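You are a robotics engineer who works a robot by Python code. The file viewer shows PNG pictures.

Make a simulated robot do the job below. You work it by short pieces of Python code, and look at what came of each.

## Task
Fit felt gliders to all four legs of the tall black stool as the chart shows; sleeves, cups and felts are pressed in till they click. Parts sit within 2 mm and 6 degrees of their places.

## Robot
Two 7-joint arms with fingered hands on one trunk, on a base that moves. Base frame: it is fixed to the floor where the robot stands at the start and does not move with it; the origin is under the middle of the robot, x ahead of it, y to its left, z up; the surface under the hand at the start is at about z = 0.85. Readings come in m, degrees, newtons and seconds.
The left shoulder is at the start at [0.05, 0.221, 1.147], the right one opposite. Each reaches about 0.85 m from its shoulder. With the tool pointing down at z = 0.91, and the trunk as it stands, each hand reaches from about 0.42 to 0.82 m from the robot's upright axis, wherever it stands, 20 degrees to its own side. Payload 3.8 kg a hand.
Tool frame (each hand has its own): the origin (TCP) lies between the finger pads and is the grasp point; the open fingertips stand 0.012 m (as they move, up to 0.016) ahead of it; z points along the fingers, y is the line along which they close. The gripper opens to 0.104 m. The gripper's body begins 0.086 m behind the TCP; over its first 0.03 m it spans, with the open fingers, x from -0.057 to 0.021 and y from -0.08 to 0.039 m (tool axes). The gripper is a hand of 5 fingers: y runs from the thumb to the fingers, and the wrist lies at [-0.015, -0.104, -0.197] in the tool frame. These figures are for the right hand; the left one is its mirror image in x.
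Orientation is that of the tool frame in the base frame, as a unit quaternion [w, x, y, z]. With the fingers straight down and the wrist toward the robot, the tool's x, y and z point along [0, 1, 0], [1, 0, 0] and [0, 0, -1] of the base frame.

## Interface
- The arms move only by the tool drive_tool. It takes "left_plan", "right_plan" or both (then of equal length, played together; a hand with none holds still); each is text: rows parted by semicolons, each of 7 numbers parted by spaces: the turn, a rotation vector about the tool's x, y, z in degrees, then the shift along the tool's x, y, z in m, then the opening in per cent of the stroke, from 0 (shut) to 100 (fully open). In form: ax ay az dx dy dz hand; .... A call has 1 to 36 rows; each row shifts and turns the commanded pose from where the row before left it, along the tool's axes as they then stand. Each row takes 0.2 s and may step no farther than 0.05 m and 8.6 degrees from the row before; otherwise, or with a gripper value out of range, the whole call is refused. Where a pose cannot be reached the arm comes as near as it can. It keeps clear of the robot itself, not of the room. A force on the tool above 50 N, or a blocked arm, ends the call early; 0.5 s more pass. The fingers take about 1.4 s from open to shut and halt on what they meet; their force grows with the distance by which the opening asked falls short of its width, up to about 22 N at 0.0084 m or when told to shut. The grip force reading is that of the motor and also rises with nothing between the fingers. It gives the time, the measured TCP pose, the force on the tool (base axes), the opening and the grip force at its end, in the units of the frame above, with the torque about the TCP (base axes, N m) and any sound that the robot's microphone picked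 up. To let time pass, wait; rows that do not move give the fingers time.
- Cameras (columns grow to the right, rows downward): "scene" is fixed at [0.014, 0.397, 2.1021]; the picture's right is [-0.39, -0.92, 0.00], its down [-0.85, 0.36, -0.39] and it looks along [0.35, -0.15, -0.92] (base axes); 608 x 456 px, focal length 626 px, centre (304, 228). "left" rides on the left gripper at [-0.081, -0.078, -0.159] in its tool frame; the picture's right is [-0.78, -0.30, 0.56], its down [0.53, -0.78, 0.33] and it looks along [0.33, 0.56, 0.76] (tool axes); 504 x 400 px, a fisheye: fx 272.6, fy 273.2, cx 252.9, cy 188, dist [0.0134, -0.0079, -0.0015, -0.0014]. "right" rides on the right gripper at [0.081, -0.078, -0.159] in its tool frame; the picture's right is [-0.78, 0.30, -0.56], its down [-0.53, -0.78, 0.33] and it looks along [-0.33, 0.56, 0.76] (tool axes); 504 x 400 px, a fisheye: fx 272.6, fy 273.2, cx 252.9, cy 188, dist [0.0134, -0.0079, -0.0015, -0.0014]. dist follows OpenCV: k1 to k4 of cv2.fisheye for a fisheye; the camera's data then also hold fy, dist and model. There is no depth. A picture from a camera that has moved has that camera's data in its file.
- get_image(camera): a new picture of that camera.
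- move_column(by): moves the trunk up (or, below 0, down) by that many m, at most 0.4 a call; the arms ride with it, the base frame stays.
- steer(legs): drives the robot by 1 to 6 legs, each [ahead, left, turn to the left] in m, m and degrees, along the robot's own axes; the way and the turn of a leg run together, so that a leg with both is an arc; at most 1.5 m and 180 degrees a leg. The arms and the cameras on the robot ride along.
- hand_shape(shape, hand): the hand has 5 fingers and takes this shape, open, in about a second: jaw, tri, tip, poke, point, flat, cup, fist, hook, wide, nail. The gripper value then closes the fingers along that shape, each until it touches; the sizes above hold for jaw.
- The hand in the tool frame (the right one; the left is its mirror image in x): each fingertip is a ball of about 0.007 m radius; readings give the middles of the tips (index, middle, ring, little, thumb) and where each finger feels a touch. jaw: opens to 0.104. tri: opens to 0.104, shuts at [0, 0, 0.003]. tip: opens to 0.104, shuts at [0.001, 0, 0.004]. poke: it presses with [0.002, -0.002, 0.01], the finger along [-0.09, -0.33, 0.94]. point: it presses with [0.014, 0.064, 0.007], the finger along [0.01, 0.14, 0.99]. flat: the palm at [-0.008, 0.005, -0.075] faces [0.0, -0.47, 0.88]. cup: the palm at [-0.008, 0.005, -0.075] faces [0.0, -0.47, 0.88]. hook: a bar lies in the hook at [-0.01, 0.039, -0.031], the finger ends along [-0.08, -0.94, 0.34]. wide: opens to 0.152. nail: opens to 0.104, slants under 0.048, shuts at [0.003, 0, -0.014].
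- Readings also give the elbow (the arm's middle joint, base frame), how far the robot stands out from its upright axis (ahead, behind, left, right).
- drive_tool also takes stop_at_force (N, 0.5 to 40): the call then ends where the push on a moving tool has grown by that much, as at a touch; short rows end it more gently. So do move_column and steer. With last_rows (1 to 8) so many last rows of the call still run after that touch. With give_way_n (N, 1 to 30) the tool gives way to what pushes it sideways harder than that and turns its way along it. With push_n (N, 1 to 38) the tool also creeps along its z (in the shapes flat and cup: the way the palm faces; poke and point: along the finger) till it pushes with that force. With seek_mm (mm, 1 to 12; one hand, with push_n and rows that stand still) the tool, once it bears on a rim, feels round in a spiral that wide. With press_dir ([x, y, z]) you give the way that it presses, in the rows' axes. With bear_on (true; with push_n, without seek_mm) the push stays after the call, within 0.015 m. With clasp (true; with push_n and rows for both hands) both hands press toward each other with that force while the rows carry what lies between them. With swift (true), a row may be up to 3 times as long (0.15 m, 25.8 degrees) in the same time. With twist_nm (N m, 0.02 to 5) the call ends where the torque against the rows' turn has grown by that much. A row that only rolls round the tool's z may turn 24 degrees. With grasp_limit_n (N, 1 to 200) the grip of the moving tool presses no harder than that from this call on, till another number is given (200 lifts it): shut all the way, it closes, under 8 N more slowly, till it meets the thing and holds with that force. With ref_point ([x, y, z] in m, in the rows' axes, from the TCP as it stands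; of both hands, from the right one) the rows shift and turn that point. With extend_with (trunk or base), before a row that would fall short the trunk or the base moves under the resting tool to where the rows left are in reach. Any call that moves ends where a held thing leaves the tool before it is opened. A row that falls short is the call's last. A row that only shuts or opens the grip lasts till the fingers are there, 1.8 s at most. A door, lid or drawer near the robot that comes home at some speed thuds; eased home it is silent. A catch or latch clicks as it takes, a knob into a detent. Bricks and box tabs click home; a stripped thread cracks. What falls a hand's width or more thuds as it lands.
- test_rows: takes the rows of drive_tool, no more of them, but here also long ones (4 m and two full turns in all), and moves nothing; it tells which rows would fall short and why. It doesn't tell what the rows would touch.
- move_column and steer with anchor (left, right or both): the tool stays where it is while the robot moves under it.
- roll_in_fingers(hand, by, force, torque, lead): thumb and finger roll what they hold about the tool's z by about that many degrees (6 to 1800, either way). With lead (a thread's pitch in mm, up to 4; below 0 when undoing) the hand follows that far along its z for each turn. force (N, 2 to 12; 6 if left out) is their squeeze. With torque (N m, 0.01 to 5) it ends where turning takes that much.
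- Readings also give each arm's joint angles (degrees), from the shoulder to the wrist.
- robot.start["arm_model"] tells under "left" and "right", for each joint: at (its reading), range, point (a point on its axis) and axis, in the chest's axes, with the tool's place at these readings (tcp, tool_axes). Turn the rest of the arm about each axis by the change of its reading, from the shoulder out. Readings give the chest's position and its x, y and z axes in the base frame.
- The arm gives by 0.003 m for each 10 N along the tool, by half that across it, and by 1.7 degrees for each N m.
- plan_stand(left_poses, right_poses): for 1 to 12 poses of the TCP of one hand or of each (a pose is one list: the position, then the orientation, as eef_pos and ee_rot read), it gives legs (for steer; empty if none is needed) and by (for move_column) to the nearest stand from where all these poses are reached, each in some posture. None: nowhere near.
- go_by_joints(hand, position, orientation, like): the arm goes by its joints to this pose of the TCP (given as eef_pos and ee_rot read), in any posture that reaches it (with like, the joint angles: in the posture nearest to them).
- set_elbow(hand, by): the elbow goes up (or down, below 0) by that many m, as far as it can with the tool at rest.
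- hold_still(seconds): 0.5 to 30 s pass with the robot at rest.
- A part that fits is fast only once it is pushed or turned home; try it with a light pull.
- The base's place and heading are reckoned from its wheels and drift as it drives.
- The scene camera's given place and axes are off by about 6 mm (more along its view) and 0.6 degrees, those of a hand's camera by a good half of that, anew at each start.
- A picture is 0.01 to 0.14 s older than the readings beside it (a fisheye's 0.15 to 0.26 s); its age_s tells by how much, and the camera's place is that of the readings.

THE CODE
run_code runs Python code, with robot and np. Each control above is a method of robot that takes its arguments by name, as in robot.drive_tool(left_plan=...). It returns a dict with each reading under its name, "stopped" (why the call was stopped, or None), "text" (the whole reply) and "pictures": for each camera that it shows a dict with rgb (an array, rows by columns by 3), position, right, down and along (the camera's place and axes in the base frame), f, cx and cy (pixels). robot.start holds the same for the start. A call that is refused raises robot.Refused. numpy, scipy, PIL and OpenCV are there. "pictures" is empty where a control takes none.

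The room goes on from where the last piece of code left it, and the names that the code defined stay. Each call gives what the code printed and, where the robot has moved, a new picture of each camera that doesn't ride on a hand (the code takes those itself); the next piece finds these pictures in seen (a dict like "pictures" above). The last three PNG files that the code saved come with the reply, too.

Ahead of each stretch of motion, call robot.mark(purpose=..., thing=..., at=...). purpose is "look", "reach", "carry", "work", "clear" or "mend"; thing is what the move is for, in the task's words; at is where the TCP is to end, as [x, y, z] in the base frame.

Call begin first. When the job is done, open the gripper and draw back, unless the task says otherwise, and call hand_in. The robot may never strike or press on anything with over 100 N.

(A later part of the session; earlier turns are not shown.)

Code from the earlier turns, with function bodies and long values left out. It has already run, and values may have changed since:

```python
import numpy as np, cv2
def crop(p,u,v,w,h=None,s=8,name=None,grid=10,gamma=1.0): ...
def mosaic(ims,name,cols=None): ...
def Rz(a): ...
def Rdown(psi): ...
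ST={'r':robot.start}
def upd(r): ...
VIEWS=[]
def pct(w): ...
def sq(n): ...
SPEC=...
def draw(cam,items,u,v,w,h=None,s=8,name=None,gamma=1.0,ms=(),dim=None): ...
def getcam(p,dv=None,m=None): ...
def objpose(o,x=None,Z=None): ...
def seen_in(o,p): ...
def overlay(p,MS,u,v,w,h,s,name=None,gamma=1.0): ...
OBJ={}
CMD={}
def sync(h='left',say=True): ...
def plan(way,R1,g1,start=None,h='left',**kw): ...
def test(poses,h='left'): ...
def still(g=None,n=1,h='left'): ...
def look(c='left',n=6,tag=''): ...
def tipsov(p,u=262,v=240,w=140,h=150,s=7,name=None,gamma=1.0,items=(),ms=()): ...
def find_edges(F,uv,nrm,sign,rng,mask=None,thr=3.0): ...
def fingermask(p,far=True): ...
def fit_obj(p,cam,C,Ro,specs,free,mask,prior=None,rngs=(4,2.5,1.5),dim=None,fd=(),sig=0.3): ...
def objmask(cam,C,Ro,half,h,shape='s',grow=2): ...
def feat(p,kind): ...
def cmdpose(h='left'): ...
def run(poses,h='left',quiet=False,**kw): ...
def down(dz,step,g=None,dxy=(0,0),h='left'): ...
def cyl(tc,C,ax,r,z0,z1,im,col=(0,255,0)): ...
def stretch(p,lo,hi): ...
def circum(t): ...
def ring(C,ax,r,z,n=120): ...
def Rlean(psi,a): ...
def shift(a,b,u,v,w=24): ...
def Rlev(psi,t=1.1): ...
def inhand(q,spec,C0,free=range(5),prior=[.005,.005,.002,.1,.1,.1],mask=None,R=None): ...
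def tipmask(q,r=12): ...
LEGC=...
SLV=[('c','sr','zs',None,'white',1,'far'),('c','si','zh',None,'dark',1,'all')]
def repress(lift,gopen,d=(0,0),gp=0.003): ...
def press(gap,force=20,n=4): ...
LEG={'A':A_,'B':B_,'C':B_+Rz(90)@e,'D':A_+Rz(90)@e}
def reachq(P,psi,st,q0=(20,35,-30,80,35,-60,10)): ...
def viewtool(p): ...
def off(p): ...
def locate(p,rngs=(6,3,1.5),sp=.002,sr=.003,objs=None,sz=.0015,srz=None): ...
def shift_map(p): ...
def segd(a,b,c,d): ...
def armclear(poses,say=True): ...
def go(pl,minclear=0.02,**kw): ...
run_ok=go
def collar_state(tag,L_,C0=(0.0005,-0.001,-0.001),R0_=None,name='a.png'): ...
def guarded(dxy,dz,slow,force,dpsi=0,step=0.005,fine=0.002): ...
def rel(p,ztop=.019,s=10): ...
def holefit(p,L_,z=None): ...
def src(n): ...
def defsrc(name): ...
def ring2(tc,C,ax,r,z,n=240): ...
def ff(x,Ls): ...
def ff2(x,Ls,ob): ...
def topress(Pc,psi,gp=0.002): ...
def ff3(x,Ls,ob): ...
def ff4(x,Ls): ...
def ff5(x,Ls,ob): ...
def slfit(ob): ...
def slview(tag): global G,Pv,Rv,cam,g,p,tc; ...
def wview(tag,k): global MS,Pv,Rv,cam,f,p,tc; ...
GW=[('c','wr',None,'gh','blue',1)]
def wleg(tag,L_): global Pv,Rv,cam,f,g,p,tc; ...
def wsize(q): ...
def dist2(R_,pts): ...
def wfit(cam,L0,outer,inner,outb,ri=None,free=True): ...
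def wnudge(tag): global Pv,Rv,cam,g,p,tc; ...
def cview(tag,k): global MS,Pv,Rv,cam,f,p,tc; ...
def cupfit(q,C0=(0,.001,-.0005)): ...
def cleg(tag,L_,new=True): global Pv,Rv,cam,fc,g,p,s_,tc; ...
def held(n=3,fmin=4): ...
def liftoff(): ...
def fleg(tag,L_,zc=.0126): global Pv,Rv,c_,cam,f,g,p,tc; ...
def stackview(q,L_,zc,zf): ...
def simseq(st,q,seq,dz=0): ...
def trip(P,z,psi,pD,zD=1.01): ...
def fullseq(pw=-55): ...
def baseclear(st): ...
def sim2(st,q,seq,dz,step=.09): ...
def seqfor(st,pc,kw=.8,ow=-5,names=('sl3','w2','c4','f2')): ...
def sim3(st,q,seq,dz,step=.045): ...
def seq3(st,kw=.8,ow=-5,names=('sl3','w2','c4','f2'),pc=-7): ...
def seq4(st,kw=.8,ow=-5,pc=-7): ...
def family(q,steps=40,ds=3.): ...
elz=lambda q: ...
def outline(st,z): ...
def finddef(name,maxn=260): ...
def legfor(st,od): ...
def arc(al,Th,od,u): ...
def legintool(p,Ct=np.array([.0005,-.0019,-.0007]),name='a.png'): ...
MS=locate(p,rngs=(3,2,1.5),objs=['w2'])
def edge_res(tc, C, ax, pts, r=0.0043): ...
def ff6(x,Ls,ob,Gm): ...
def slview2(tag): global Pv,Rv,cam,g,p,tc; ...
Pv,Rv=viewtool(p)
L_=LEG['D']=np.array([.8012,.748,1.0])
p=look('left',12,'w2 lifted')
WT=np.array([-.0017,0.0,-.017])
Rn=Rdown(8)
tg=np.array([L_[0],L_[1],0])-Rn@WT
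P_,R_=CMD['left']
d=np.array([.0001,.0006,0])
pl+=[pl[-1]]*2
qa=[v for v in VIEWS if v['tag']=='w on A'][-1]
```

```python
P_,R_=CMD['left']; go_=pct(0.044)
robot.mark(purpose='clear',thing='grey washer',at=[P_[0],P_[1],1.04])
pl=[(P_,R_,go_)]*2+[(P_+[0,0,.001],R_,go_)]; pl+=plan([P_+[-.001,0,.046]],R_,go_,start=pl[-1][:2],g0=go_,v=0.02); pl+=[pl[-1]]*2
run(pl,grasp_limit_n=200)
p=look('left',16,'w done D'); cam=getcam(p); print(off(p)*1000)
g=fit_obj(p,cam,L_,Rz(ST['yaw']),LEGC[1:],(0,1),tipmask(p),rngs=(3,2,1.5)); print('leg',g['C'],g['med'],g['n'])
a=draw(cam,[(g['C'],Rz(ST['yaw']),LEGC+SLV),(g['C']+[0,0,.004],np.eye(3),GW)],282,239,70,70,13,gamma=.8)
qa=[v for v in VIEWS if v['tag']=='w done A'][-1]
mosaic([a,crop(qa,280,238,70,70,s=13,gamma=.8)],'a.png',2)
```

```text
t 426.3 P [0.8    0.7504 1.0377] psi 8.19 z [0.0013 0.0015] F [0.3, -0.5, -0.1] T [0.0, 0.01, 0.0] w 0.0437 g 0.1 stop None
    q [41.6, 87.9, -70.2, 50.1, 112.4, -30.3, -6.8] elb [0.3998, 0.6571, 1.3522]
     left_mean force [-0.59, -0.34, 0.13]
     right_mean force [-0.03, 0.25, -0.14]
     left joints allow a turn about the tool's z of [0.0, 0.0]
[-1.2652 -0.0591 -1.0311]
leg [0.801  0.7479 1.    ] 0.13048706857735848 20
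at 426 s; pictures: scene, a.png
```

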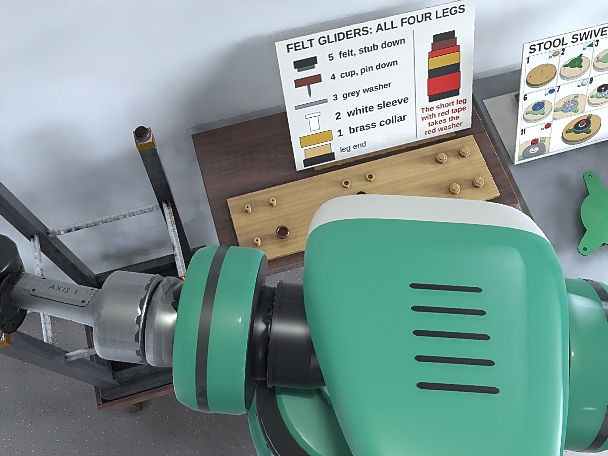

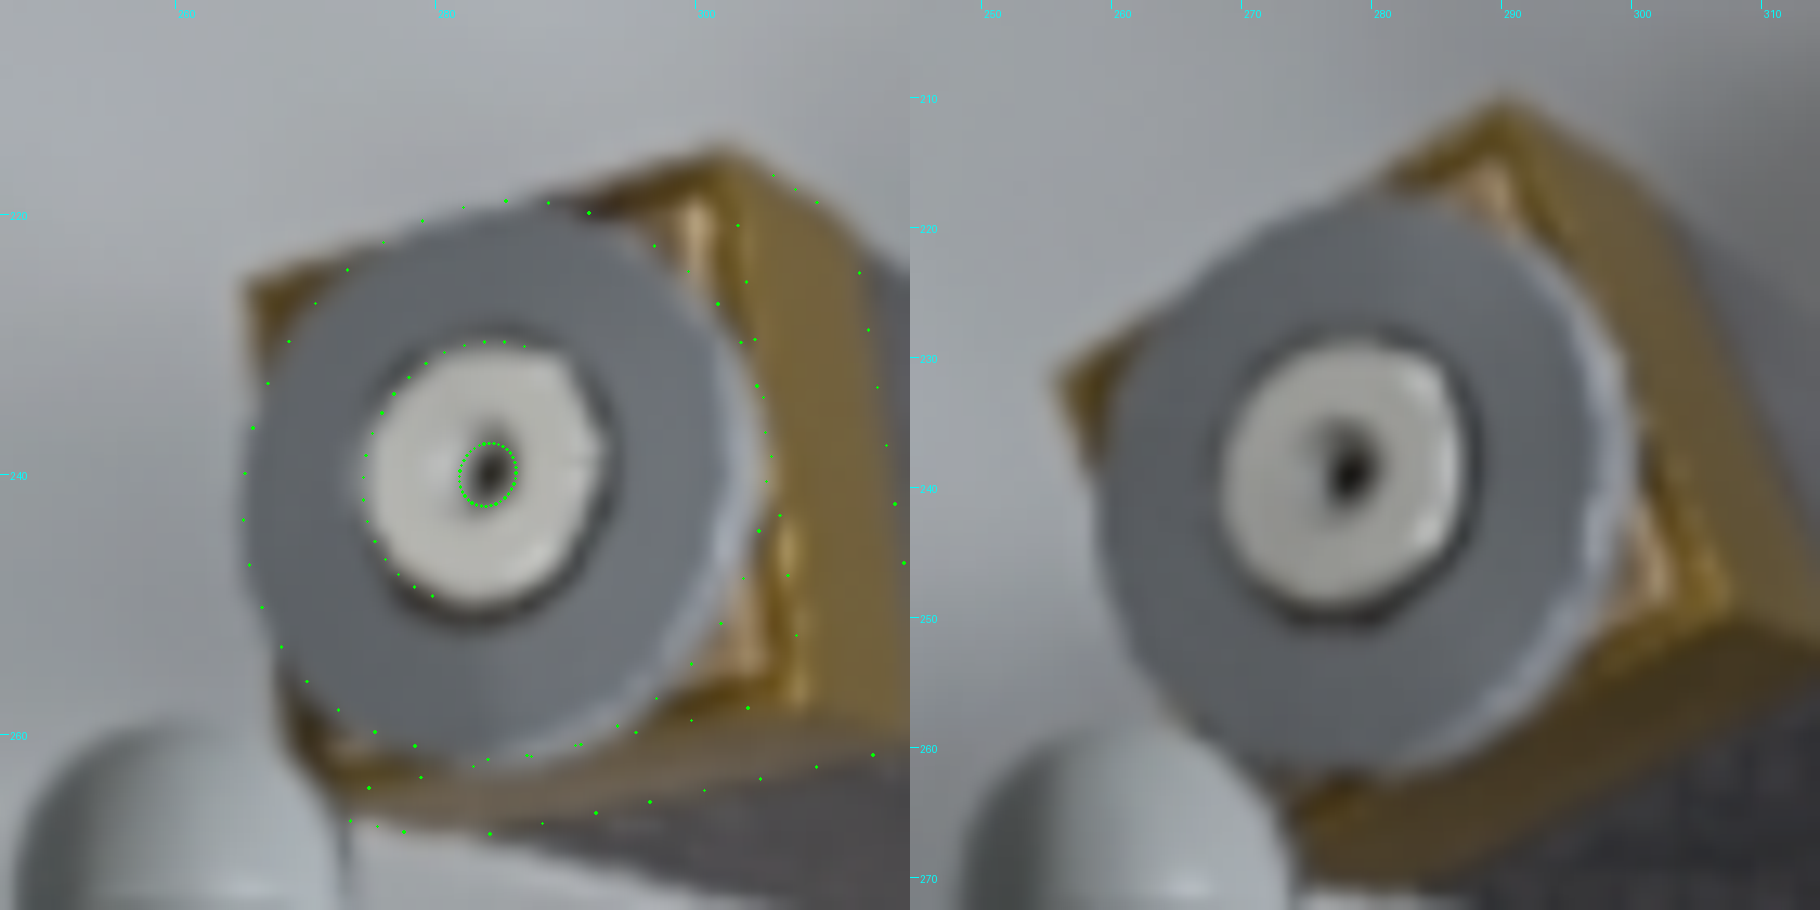

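```python
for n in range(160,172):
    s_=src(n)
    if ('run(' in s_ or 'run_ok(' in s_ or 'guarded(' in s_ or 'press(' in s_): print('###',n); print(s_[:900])
C,_=objpose(OBJ['c4']); print(C)
robot.mark(purpose='reach',thing='cup',at=[C[0],C[1],0.888])
P_,R_=CMD['left']
run_ok(plan([P_+[-.006,-.008,.02],[0.76,0.69,1.078]],R_,ST['g_left'],rad=.02,v=.035))
r=upd(robot.hand_shape(shape='tri',hand='left')); ST['g_left']=100; sync()
Rn=Rdown(-35); tg=np.array([C[0],C[1],0.912])-Rn@[0,.001,0]
pl=plan([[0.67,0.53,1.085],[0.55,0.31,1.075],[C[0],C[1]+.003,0.99],tg],Rn,pct(0.040),rad=[0.08,0.07,0.05],turn=(0.03,0.85),grip=(0.0,0.45)); pl+=[pl[-1]]*2
print(len(pl),test(pl+[(tg-[0,0,.026],Rn,40)])); armclear(pl+[(tg-[0,0,.026],Rn,40)])
```

```text
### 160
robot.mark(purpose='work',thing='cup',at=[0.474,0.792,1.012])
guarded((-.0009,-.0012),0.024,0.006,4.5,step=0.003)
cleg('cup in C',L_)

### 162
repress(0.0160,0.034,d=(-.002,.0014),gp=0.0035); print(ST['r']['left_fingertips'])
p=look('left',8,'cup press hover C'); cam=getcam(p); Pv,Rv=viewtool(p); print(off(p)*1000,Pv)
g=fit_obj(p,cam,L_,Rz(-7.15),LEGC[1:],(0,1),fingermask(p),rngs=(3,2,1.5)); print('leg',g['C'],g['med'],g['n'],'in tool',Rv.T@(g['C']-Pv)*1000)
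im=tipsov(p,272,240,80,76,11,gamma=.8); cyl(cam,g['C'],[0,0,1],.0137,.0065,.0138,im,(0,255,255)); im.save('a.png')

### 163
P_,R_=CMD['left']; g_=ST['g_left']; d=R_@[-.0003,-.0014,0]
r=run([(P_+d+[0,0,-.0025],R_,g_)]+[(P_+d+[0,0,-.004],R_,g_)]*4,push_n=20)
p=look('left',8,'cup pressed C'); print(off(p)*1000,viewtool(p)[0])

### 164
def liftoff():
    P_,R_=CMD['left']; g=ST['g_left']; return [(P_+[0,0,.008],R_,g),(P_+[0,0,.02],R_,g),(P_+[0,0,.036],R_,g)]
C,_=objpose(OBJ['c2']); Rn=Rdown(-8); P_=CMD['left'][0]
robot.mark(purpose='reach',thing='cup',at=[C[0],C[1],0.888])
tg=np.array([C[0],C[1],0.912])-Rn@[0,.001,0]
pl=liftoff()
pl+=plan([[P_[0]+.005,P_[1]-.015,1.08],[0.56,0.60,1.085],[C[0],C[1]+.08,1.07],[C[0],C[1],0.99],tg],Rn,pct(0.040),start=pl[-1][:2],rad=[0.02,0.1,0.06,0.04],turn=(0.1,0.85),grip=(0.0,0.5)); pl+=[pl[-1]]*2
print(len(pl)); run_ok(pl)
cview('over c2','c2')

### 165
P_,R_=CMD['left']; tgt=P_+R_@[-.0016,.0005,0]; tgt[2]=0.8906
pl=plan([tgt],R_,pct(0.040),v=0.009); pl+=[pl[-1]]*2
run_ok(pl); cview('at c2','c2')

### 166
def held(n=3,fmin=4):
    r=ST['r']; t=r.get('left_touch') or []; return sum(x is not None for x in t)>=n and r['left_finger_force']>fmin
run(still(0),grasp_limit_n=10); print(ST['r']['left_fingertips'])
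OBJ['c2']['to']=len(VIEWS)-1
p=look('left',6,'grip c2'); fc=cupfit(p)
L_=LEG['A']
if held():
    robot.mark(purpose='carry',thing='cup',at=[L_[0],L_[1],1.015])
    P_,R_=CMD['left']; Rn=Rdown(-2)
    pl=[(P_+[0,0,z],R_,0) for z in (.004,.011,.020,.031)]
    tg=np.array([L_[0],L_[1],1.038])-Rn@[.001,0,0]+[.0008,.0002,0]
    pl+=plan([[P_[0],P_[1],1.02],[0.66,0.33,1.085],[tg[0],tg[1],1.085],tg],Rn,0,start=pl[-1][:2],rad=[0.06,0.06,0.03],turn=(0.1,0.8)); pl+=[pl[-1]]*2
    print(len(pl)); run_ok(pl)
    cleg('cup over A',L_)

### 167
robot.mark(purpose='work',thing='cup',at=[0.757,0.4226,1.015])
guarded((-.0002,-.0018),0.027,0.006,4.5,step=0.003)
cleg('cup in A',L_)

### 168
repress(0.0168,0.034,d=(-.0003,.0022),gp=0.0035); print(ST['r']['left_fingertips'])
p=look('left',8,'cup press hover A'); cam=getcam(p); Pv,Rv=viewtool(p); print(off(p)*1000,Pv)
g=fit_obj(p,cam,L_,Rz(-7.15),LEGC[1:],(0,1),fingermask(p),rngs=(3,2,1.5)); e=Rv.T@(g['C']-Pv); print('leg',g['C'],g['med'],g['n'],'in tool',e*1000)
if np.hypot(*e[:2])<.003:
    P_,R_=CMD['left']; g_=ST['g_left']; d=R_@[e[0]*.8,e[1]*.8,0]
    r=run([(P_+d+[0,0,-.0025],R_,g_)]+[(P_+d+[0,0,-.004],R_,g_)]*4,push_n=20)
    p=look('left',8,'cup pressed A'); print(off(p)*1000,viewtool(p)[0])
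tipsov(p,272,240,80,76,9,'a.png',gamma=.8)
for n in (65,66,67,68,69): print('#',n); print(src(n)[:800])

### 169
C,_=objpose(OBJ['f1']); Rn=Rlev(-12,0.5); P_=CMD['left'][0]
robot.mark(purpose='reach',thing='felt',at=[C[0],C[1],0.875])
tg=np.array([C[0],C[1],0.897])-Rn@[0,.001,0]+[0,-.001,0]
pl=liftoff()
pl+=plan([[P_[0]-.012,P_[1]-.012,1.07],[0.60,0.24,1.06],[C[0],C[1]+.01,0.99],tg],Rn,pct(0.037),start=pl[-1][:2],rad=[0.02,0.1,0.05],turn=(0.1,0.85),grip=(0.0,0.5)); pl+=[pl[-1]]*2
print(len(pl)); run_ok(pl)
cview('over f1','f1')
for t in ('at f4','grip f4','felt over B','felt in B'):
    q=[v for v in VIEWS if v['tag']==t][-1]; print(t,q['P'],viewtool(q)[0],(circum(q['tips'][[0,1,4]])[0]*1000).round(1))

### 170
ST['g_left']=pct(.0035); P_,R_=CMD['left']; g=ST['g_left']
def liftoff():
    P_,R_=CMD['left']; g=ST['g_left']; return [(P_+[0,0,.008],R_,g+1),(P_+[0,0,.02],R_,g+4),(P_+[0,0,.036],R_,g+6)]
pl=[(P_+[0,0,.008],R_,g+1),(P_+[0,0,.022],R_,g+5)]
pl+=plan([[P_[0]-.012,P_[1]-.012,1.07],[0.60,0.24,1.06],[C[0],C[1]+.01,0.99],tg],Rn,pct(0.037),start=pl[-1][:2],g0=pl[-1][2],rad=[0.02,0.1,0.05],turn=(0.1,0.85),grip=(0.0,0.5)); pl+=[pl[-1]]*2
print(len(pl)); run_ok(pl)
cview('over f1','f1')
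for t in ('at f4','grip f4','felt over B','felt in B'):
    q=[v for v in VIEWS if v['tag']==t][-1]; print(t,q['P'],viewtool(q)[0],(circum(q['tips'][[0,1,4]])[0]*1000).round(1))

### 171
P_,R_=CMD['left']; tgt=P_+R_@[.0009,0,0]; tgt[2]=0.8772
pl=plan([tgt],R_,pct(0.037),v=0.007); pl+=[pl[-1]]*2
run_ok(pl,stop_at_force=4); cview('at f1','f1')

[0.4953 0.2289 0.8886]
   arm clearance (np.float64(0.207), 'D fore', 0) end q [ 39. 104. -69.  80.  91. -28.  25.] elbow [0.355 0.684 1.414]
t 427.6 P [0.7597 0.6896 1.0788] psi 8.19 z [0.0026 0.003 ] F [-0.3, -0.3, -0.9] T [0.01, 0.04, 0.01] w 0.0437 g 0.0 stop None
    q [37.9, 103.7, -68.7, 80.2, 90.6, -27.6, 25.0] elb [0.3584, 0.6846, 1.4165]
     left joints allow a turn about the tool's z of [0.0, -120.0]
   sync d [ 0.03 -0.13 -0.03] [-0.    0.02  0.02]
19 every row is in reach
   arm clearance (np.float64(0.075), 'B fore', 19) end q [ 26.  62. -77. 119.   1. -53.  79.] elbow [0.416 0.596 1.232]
at 428 s; pictures: scene
```

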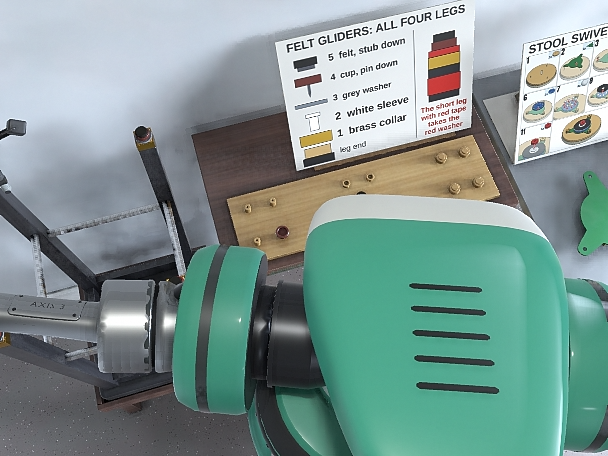

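```python
run_ok(pl)
cview('over c4','c4'); print(np.array(OBJ['c4']['x']))
overlay(p,MS,330,220,340,330,3,'b.png')
```

```text
arm clearance (np.float64(0.094), 'B fore', 16) end q [ 28.  64. -76. 123.   4. -55.  78.] elbow [0.418 0.602 1.244]
t 434.5 P [0.4932 0.2276 0.9115] psi -35.23 z [0.0026 0.0036] F [-0.3, -0.2, 0.5] T [-0.02, -0.04, -0.03] w 0.0389 g 0.0 stop None
    q [29.5, 64.4, -78.4, 123.1, 4.0, -55.4, 78.5] elb [0.422, 0.6004, 1.2459]
     left_mean force [-0.17, 0.11, -0.72]
     right_mean force [0.21, -0.14, 0.24]
     left joints allow a turn about the tool's z of [40.0, -110.0]
   locate dv [-0.28  0.51 -1.75] [0.03 0.   0.04] med px 0.22 ['c4', 'f2']
[0.4932 0.2276 0.9115] [-1.7495 -0.6993 -2.2016] [0.4927 0.2288 0.9098] top in tool [ 1.53  2.   21.25] med 0.22 69 [[-0.0098, 0.0269, 0.0042], [0.0089, 0.0279, 0.004], [-0.0002, -0.0276, 0.003]]
[ 0.4953  0.2289 -0.1797]
at 435 s; pictures: scene, a.png, b.png
```

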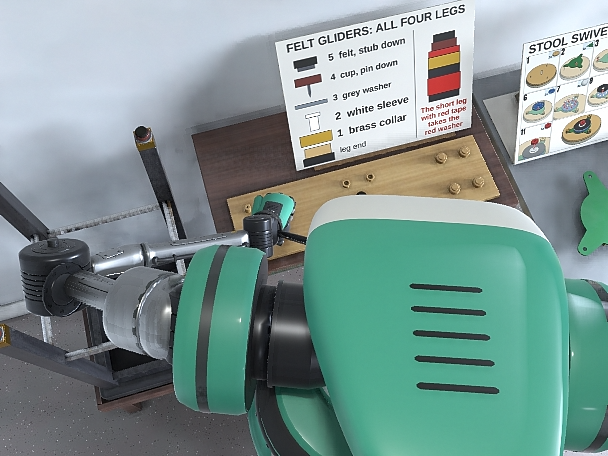

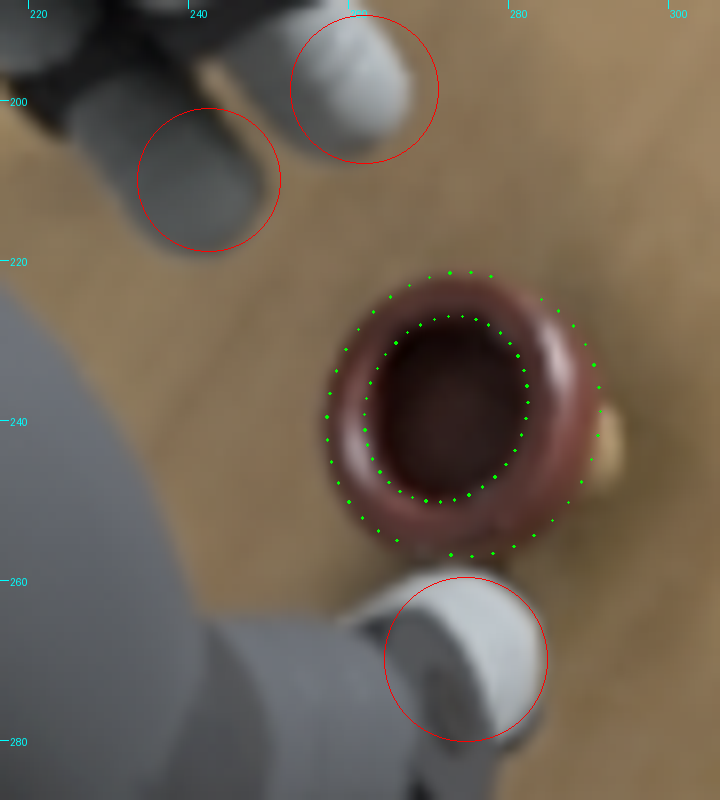

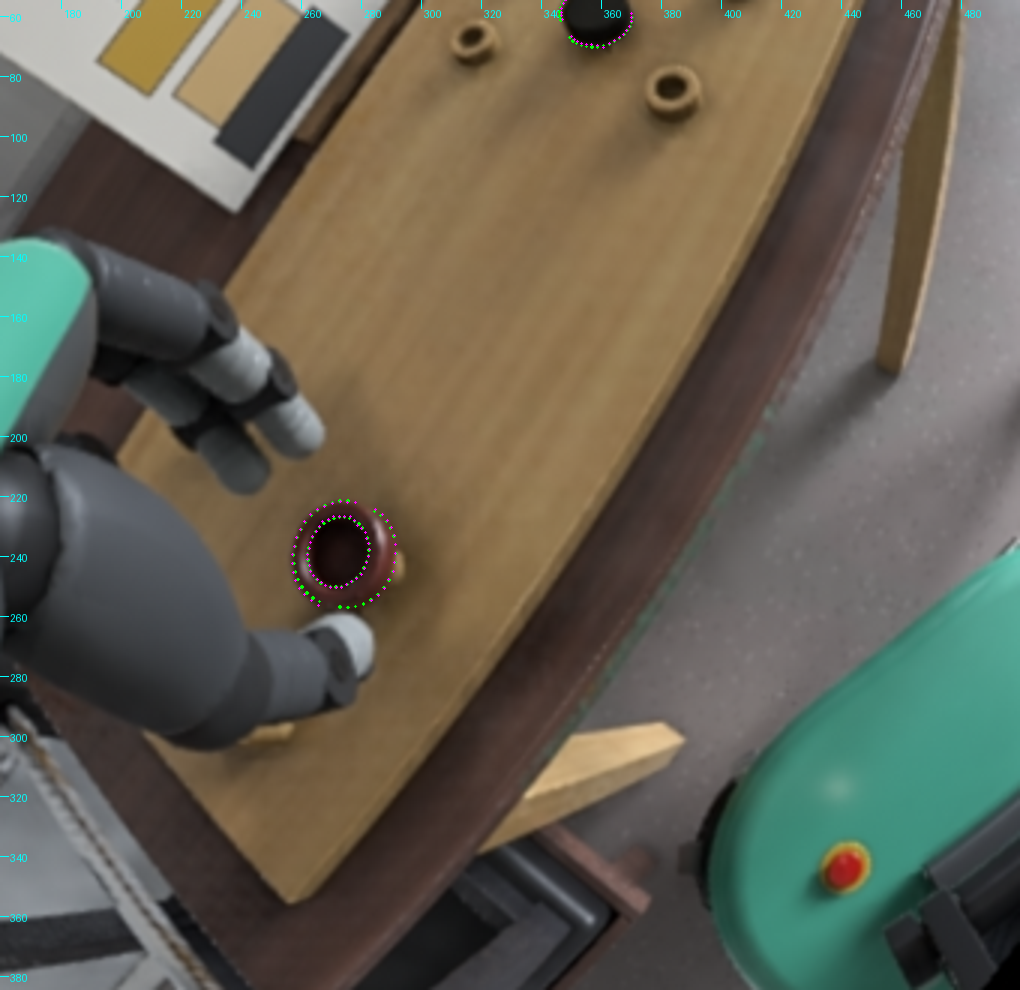

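```python
P_,R_=CMD['left']; tgt=P_+R_@[.001,.0006,0]; tgt[2]=P_[2]-.0222
pl=plan([tgt],R_,pct(0.040),v=0.009); pl+=[pl[-1]]*2
run_ok(pl); cview('at c4','c4')
for t in ('at c1','at c2','at c3'):
    q=[v for v in VIEWS if v['tag']==t][-1]; print(t); cupfit(q)
print('now'); cupfit(p);
```

```text
arm clearance (np.float64(0.079), 'B fore', 5) end q [ 28.  63. -79. 119.   2. -53.  80.] elbow [0.418 0.596 1.236]
t 435.8 P [0.4945 0.2294 0.8897] psi -35.08 z [0. 0.] F [-0.8, 0.4, -0.2] T [0.01, 0.02, 0.03] w 0.0389 g 0.1 stop None
    q [27.9, 62.3, -78.8, 119.1, 1.5, -53.3, 79.6] elb [0.4206, 0.5934, 1.233]
     left_mean force [0.15, -0.23, 0.41]
     right_mean force [0.51, 0.28, -0.18]
     left joints allow a turn about the tool's z of [40.0, -90.0]
   locate dv [ 0.48 -0.37 -1.48] [0.02 0.01 0.01] med px 0.24 ['c4', 'f2']
[0.4945 0.2294 0.8897] [-1.4769 -0.9    -2.3132] [0.4941 0.229  0.8875] top in tool [ 0.62  1.08 -1.07] med 0.26 69 [[-0.0098, 0.0269, 0.0042], [0.0089, 0.0279, 0.004], [-0.0002, -0.0276, 0.003]]
at c1
   cup [-0.96 -0.19  0.43] [0.2 0.6] 0.17 72 G [1.5 0.4 3.5]
at c2
   cup [ 0.78  0.82 -0.53] [-1.  -0.5] 0.16 72 G [0.8 0.3 4. ]
at c3
   cup [ 0.38  0.71 -1.23] [-1.1  0.2] 0.19 70 G [ 0.2 -0.1  3.6]
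now
   cup [ 0.38  0.73 -1.67] [-1.2 -0.5] 0.2 70 G [1.  0.7 3.7]
at 436 s; pictures: scene, a.png
```

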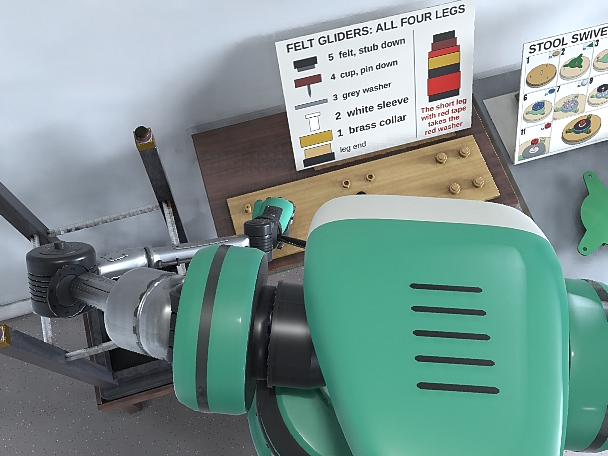

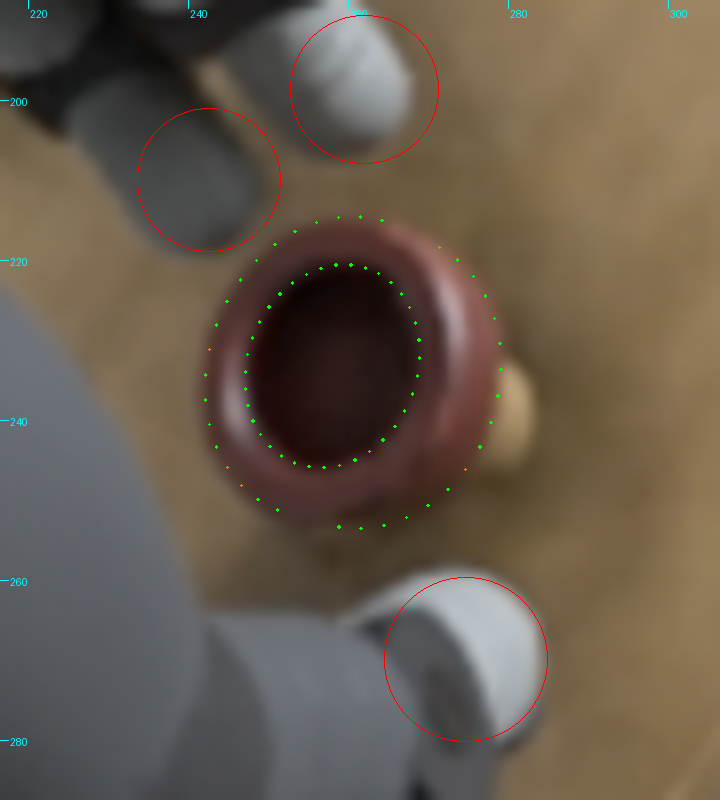

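```python
P_,R_=CMD['left']
run([(P_+[0,0,.0004],R_,0)],grasp_limit_n=10); run(still(0,1)); print(ST['r']['left_fingertips'])
OBJ['c4']['to']=len(VIEWS)-1
p=look('left',8,'grip c4'); fc=cupfit(p)
L_=LEG['D']=np.array([.8010,.7479,1.0])
if held() and np.abs(np.degrees(fc['x'][3:5])).max()<5:
    robot.mark(purpose='carry',thing='cup',at=[L_[0],L_[1],1.015])
    P_,R_=CMD['left']; Rn=Rdown(12)
    pl=[(P_+[0,0,z],R_,0) for z in (.004,.011,.020,.031)]
    tg=np.array([L_[0],L_[1],1.040])-Rn@[.0008,.0003,0]+[.0006,.0003,0]
    pl+=plan([[P_[0]+.002,P_[1]+.002,1.02],[0.56,0.33,1.085],[0.68,0.55,1.095],[tg[0]-.002,tg[1]-.003,1.085],tg],Rn,0,start=pl[-1][:2],rad=[0.06,0.06,0.1,0.03],turn=(0.1,0.85)); pl+=[pl[-1]]*2
    print(len(pl)); run_ok(pl)
    cleg('cup over D',L_)
else: tipsov(p,262,238,80,90,8,'a.png',items=[(fc['C'],fc['R'],SPEC['c'])],gamma=.8)
```

```text
t 437.3 P [0.4954 0.2285 0.8899] psi -35.08 z [0. 0.] F [0.7, -0.3, 0.1] T [-0.01, 0.01, -0.01] w 0.0211 g 10.0 stop None
    q [27.9, 62.5, -78.7, 119.3, 1.6, -53.2, 79.6] elb [0.4199, 0.5947, 1.2339]
     left_touch [[-0.0065, 0.0125, 0.0048], [0.0061, 0.0125, 0.0039], None, None, [0.0001, -0.0137, 0.0037]]
     left joints allow a turn about the tool's z of [40.0, -90.0]
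t 437.7 P [0.4954 0.2284 0.8899] psi -35.08 z [0. 0.] F [1.8, -0.9, -0.9] T [-0.01, 0.0, -0.04] w 0.0207 g 10.1 stop None
    q [27.9, 62.6, -78.7, 119.3, 1.6, -53.2, 79.6] elb [0.4199, 0.5947, 1.2339]
     left_mean force [1.41, -1.0, 0.16]
     left_touch [[-0.0057, 0.0131, 0.0052], [0.0053, 0.0118, 0.0037], None, None, [0.0002, -0.0141, 0.0027]]
     right_mean force [-0.26, -0.22, 0.44]
     left joints allow a turn about the tool's z of [40.0, -90.0]
[[-0.0089, 0.0168, 0.0039], [0.009, 0.0161, 0.0033], [0.0257, -0.0072, -0.0629], [0.0361, -0.0075, -0.067], [0.0001, -0.0185, 0.0038]]
   cup [-0.75 -0.56 -1.2 ] [-0.2  2.8] 0.27 59 G [-0.6  0.1  3.7]
26
   arm clearance (np.float64(0.082), 'B fore', 0) end q [ 40.  88. -67.  52. 104. -31.   3.] elbow [0.399 0.659 1.353]
t 443.0 P [0.801  0.7488 1.0399] psi 11.77 z [0.0025 0.0031] F [-0.3, 0.0, 0.0] T [0.02, 0.01, 0.02] w 0.02 g 9.8 stop None
    q [38.5, 88.4, -66.4, 52.4, 104.4, -30.4, 3.4] elb [0.3983, 0.6609, 1.3546]
     left_mean force [0.5, 0.56, -0.01]
     left_touch [[-0.0064, 0.0127, 0.0047], [0.006, 0.012, 0.0044], None, None, [-0.0009, -0.0126, 0.0033]]
     right_mean force [0.0, -0.25, 0.37]
     left joints allow a turn about the tool's z of [0.0, 0.0]
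[-0.3332  1.0337 -0.5573] [0.8011 0.7484 1.0394]
   cup [-1.05 -0.79 -1.07] [3.4 1.5] 0.14 55 G [-0.2  0.   2.9]
   leg [0.8019 0.7487 1.    ] med 0.18 18 sleeve [0.8024 0.7486 1.    ] 21 | cup [0.8006 0.7472 1.0405] G [0.8012 0.7482 1.0366] tilt [ 3.6 -1. ] pin tip [0.799  0.7476 1.0156]
at 443 s; pictures: scene, a.png
```

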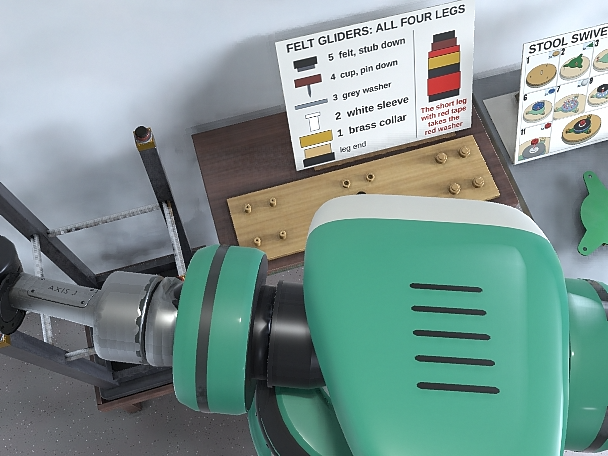

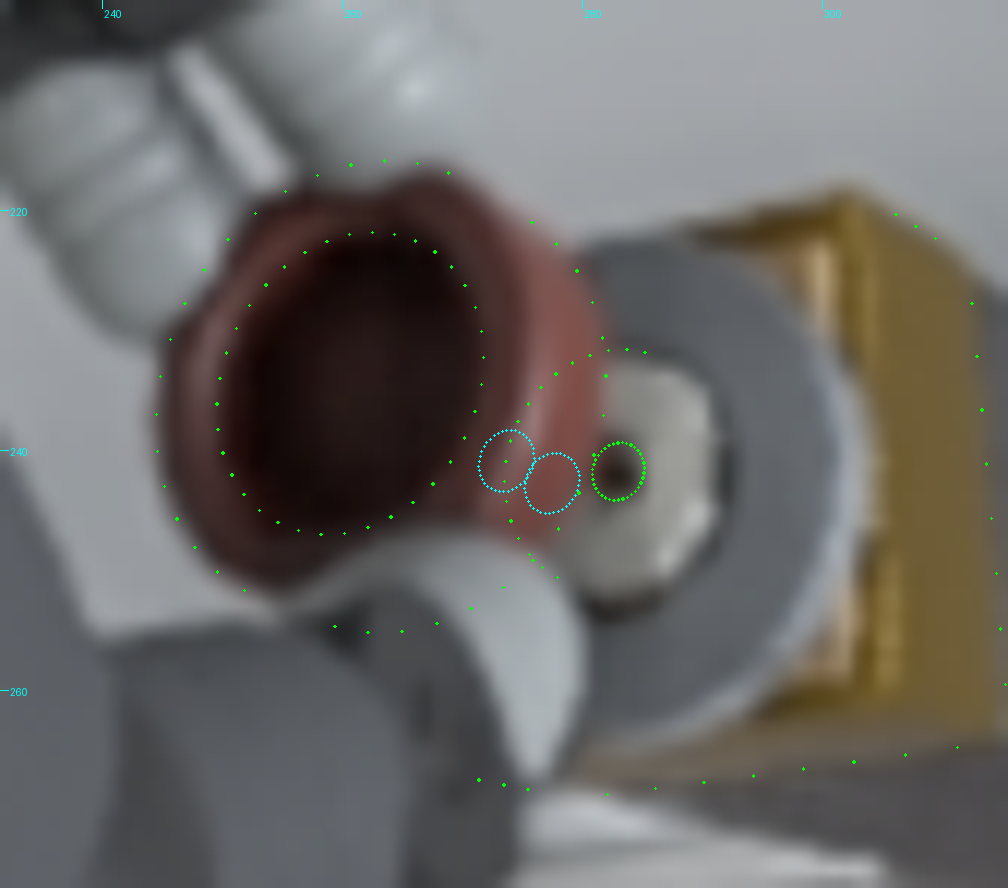

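```python
robot.mark(purpose='work',thing='cup',at=[0.8025,0.7485,1.015])
P_,R_=CMD['left']; d=np.array([.0018,.0009,0])
run([(P_+d*.6+[0,0,-.002],R_,0),(P_+d+[0,0,-.005],R_,0),(P_+d+[0,0,-.008],R_,0)]+[(P_+d+[0,0,-.009],R_,0)]*3,stop_at_force=4)
cleg('cup near D',L_)
for t in ('cup over A','cup in A','cup near C','cup in C','cup over B','cup in B'):
    q=[v for v in VIEWS if v['tag']==t][-1]; print(t,viewtool(q)[0]); cupfit(q)
```

```text
t 444.4 P [0.8037 0.749  1.0305] psi 11.77 z [0.0025 0.0031] F [0.0, 0.4, 0.3] T [0.01, -0.02, -0.01] w 0.02 g 9.9 stop None
    q [38.3, 86.4, -66.3, 49.7, 105.5, -30.1, 1.5] elb [0.403, 0.6559, 1.3489]
     left_mean force [0.27, -0.01, 0.05]
     left_touch [[-0.0072, 0.0133, 0.0048], [0.006, 0.0118, 0.0052], None, None, [-0.0016, -0.0128, 0.0028]]
     right_mean force [-0.05, 0.45, 0.13]
     left joints allow a turn about the tool's z of [0.0, 0.0]
[-0.6516  0.8403 -0.782 ] [0.8026 0.7491 1.0302]
   cup [-1.14 -0.95 -1.26] [2.9 1.3] 0.14 55 G [-0.2  0.   2.9]
   leg [0.8008 0.7481 1.    ] med 0.16 18 sleeve [0.8008 0.748  1.    ] 2 | cup [0.8019 0.7478 1.0315] G [0.8027 0.7489 1.0274] tilt [ 3.1 -0.9] pin tip [0.8006 0.7482 1.0065]
cup over A [0.7568 0.4242 1.0375]
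   cup [ 1.94  0.13 -0.62] [ 3.3 -1.6] 0.25 59 G [1.1 0.1 3.3]
cup in A [0.7567 0.4213 1.0143]
   cup [ 1.77 -0.25 -0.59] [ 1.3 -0.8] 0.28 59 G [ 3.3 -0.3  3.5]
cup near C [0.4749 0.7926 1.0328]
   cup [ 1.62 -0.84 -0.4 ] [4.3 1.5] 0.16 57 G [ 2.2 -0.6  3. ]
cup in C [0.4736 0.7904 1.0151]
   cup [-2.07  0.32 -0.75] [-1.7  0.3] 0.4 28 G [ 2.4 -1.3  3.6]
cup over B [0.4261 0.4673 1.0421]
   cup [-0.46  0.55 -1.75] [-0.6  3.6] 0.23 55 G [-1.8  1.   3.7]
cup in B [0.428 0.466 1.014]
   cup [-1.01  0.29 -1.21] [-0.6  4.1] 0.17 48 G [-1.2  0.5  3.1]
at 444 s; pictures: scene, a.png
```

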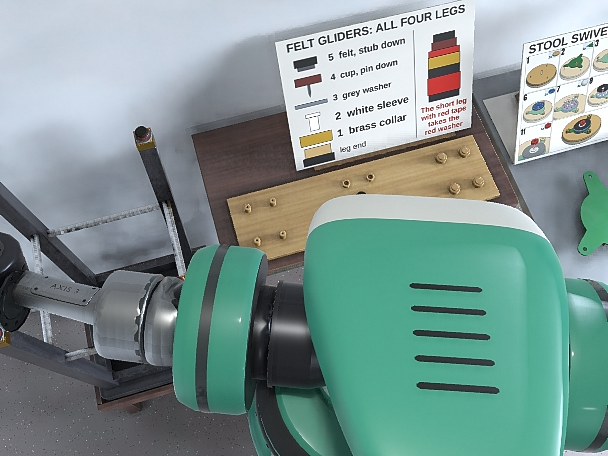

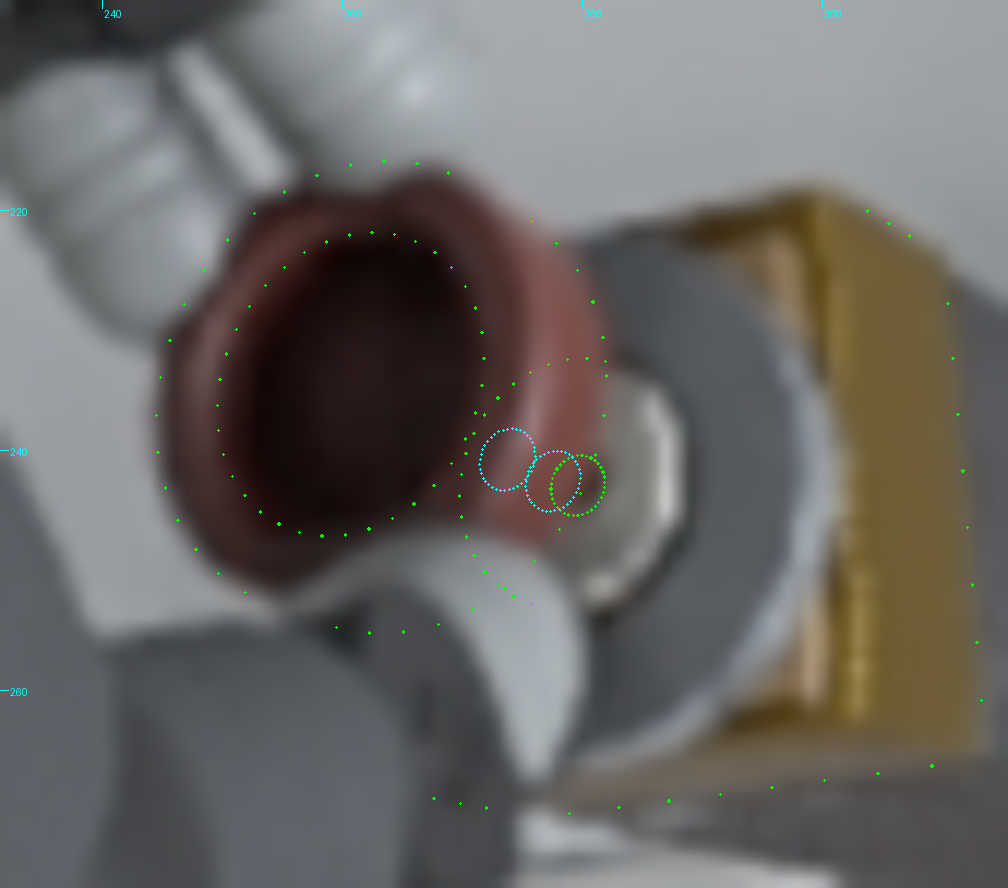

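```python
guarded((-.0005,-.0001),0.0185,0.006,4.5,step=0.003)
cleg('cup in D',L_)
```

```text
t 446.3 P [0.803  0.7476 1.016 ] psi 11.77 z [0.0038 0.0047] F [-1.1, -0.6, 4.8] T [0.02, -0.04, 0.03] w 0.0211 g 9.9 stop None
    q [37.0, 84.6, -66.5, 47.8, 107.2, -28.3, 0.1] elb [0.408, 0.6486, 1.3372]
     left_touch [[-0.0067, 0.0121, 0.0049], [0.0063, 0.0121, 0.0077], None, None, [-0.0006, -0.0141, 0.003]]
     left joints allow a turn about the tool's z of [0.0, 0.0]
[-0.2237 -0.4012  2.9757] [0.8025 0.7478 1.0155]
   cup [-0.9  -1.57 -1.49] [2.  0.2] 0.19 54 G [ 0.2 -0.4  3.2]
   leg [0.802  0.7478 1.    ] med 0.10 16 sleeve [0.802  0.7478 1.    ] 0 | cup [0.8012 0.7465 1.017 ] G [0.8022 0.7478 1.0122] tilt [ 1.8 -0.1] pin tip [0.8004 0.7466 0.992 ]
at 446 s; pictures: scene, a.png
```

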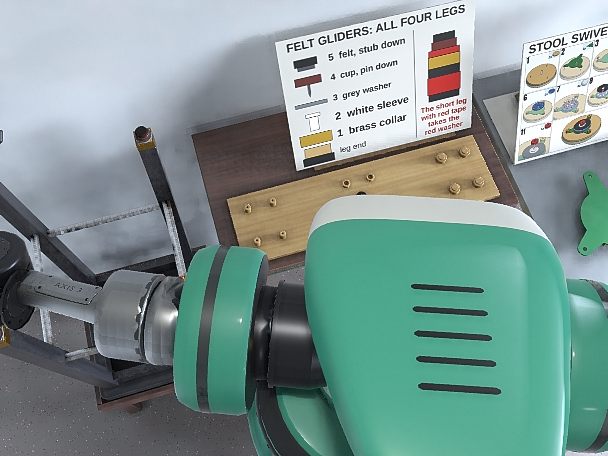

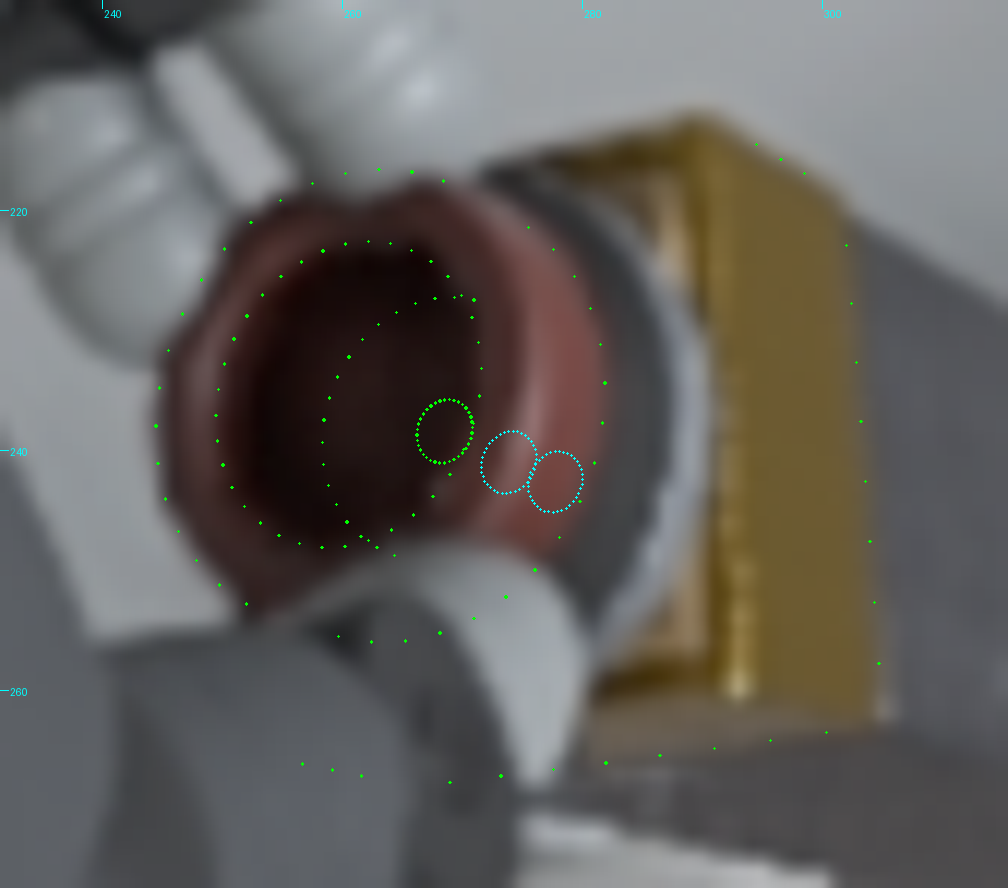

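```python
P_,R_=CMD['left']; print(P_); go=pct(.034); gp=pct(.0035); Pp=np.array([P_[0]-.0012,P_[1]-.0002,1.0325])
pl=[(P_+[0,0,.0035],R_,0),(P_+[0,0,.004],R_,go),(P_+[0,0,.008],R_,go),(Pp-[0,0,.005],R_,go),(Pp,R_,go*.7),(Pp+[0,0,.0005],R_,gp),(Pp,R_,gp)]
run(pl,grasp_limit_n=200); print(ST['r']['left_fingertips'])
p=look('left',8,'cup press hover D'); cam=getcam(p); Pv,Rv=viewtool(p); print(off(p)*1000,Pv)
g=fit_obj(p,cam,L_,Rz(ST['yaw']),LEGC[1:],(0,1),fingermask(p),rngs=(3,2,1.5)); e=Rv.T@(g['C']-Pv); print('leg',g['C'],g['med'],g['n'],'in tool',e*1000)
im=tipsov(p,272,240,80,76,11,gamma=.8); cyl(cam,g['C'],[0,0,1],.0137,.0065,.0138,im,(0,255,255)); im.save('a.png')
```

```text
[0.8028 0.7482 1.0125]
t 450.3 P [0.8008 0.749  1.0313] psi 11.77 z [0.001  0.0044] F [0.1, 1.1, 0.2] T [0.0, -0.01, -0.02] w 0.0032 g 0.2 stop None
    q [37.8, 87.0, -65.9, 50.6, 105.1, -30.0, 2.2] elb [0.4024, 0.6572, 1.352]
     left joints allow a turn about the tool's z of [0.0, 0.0]
[[-0.0081, 0.0077, 0.0039], [0.0091, 0.008, 0.0043], [0.0252, -0.0068, -0.0552], [0.0362, -0.0078, -0.0614], [-0.0007, -0.009, 0.0028]]
[-0.3753  0.4446 -1.73  ] [0.8012 0.7484 1.0308]
leg [0.8006 0.7478 1.    ] 0.17242802515904468 20 in tool [-0.5844 -0.7422 30.7671]
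at 450 s; pictures: scene, a.png
```

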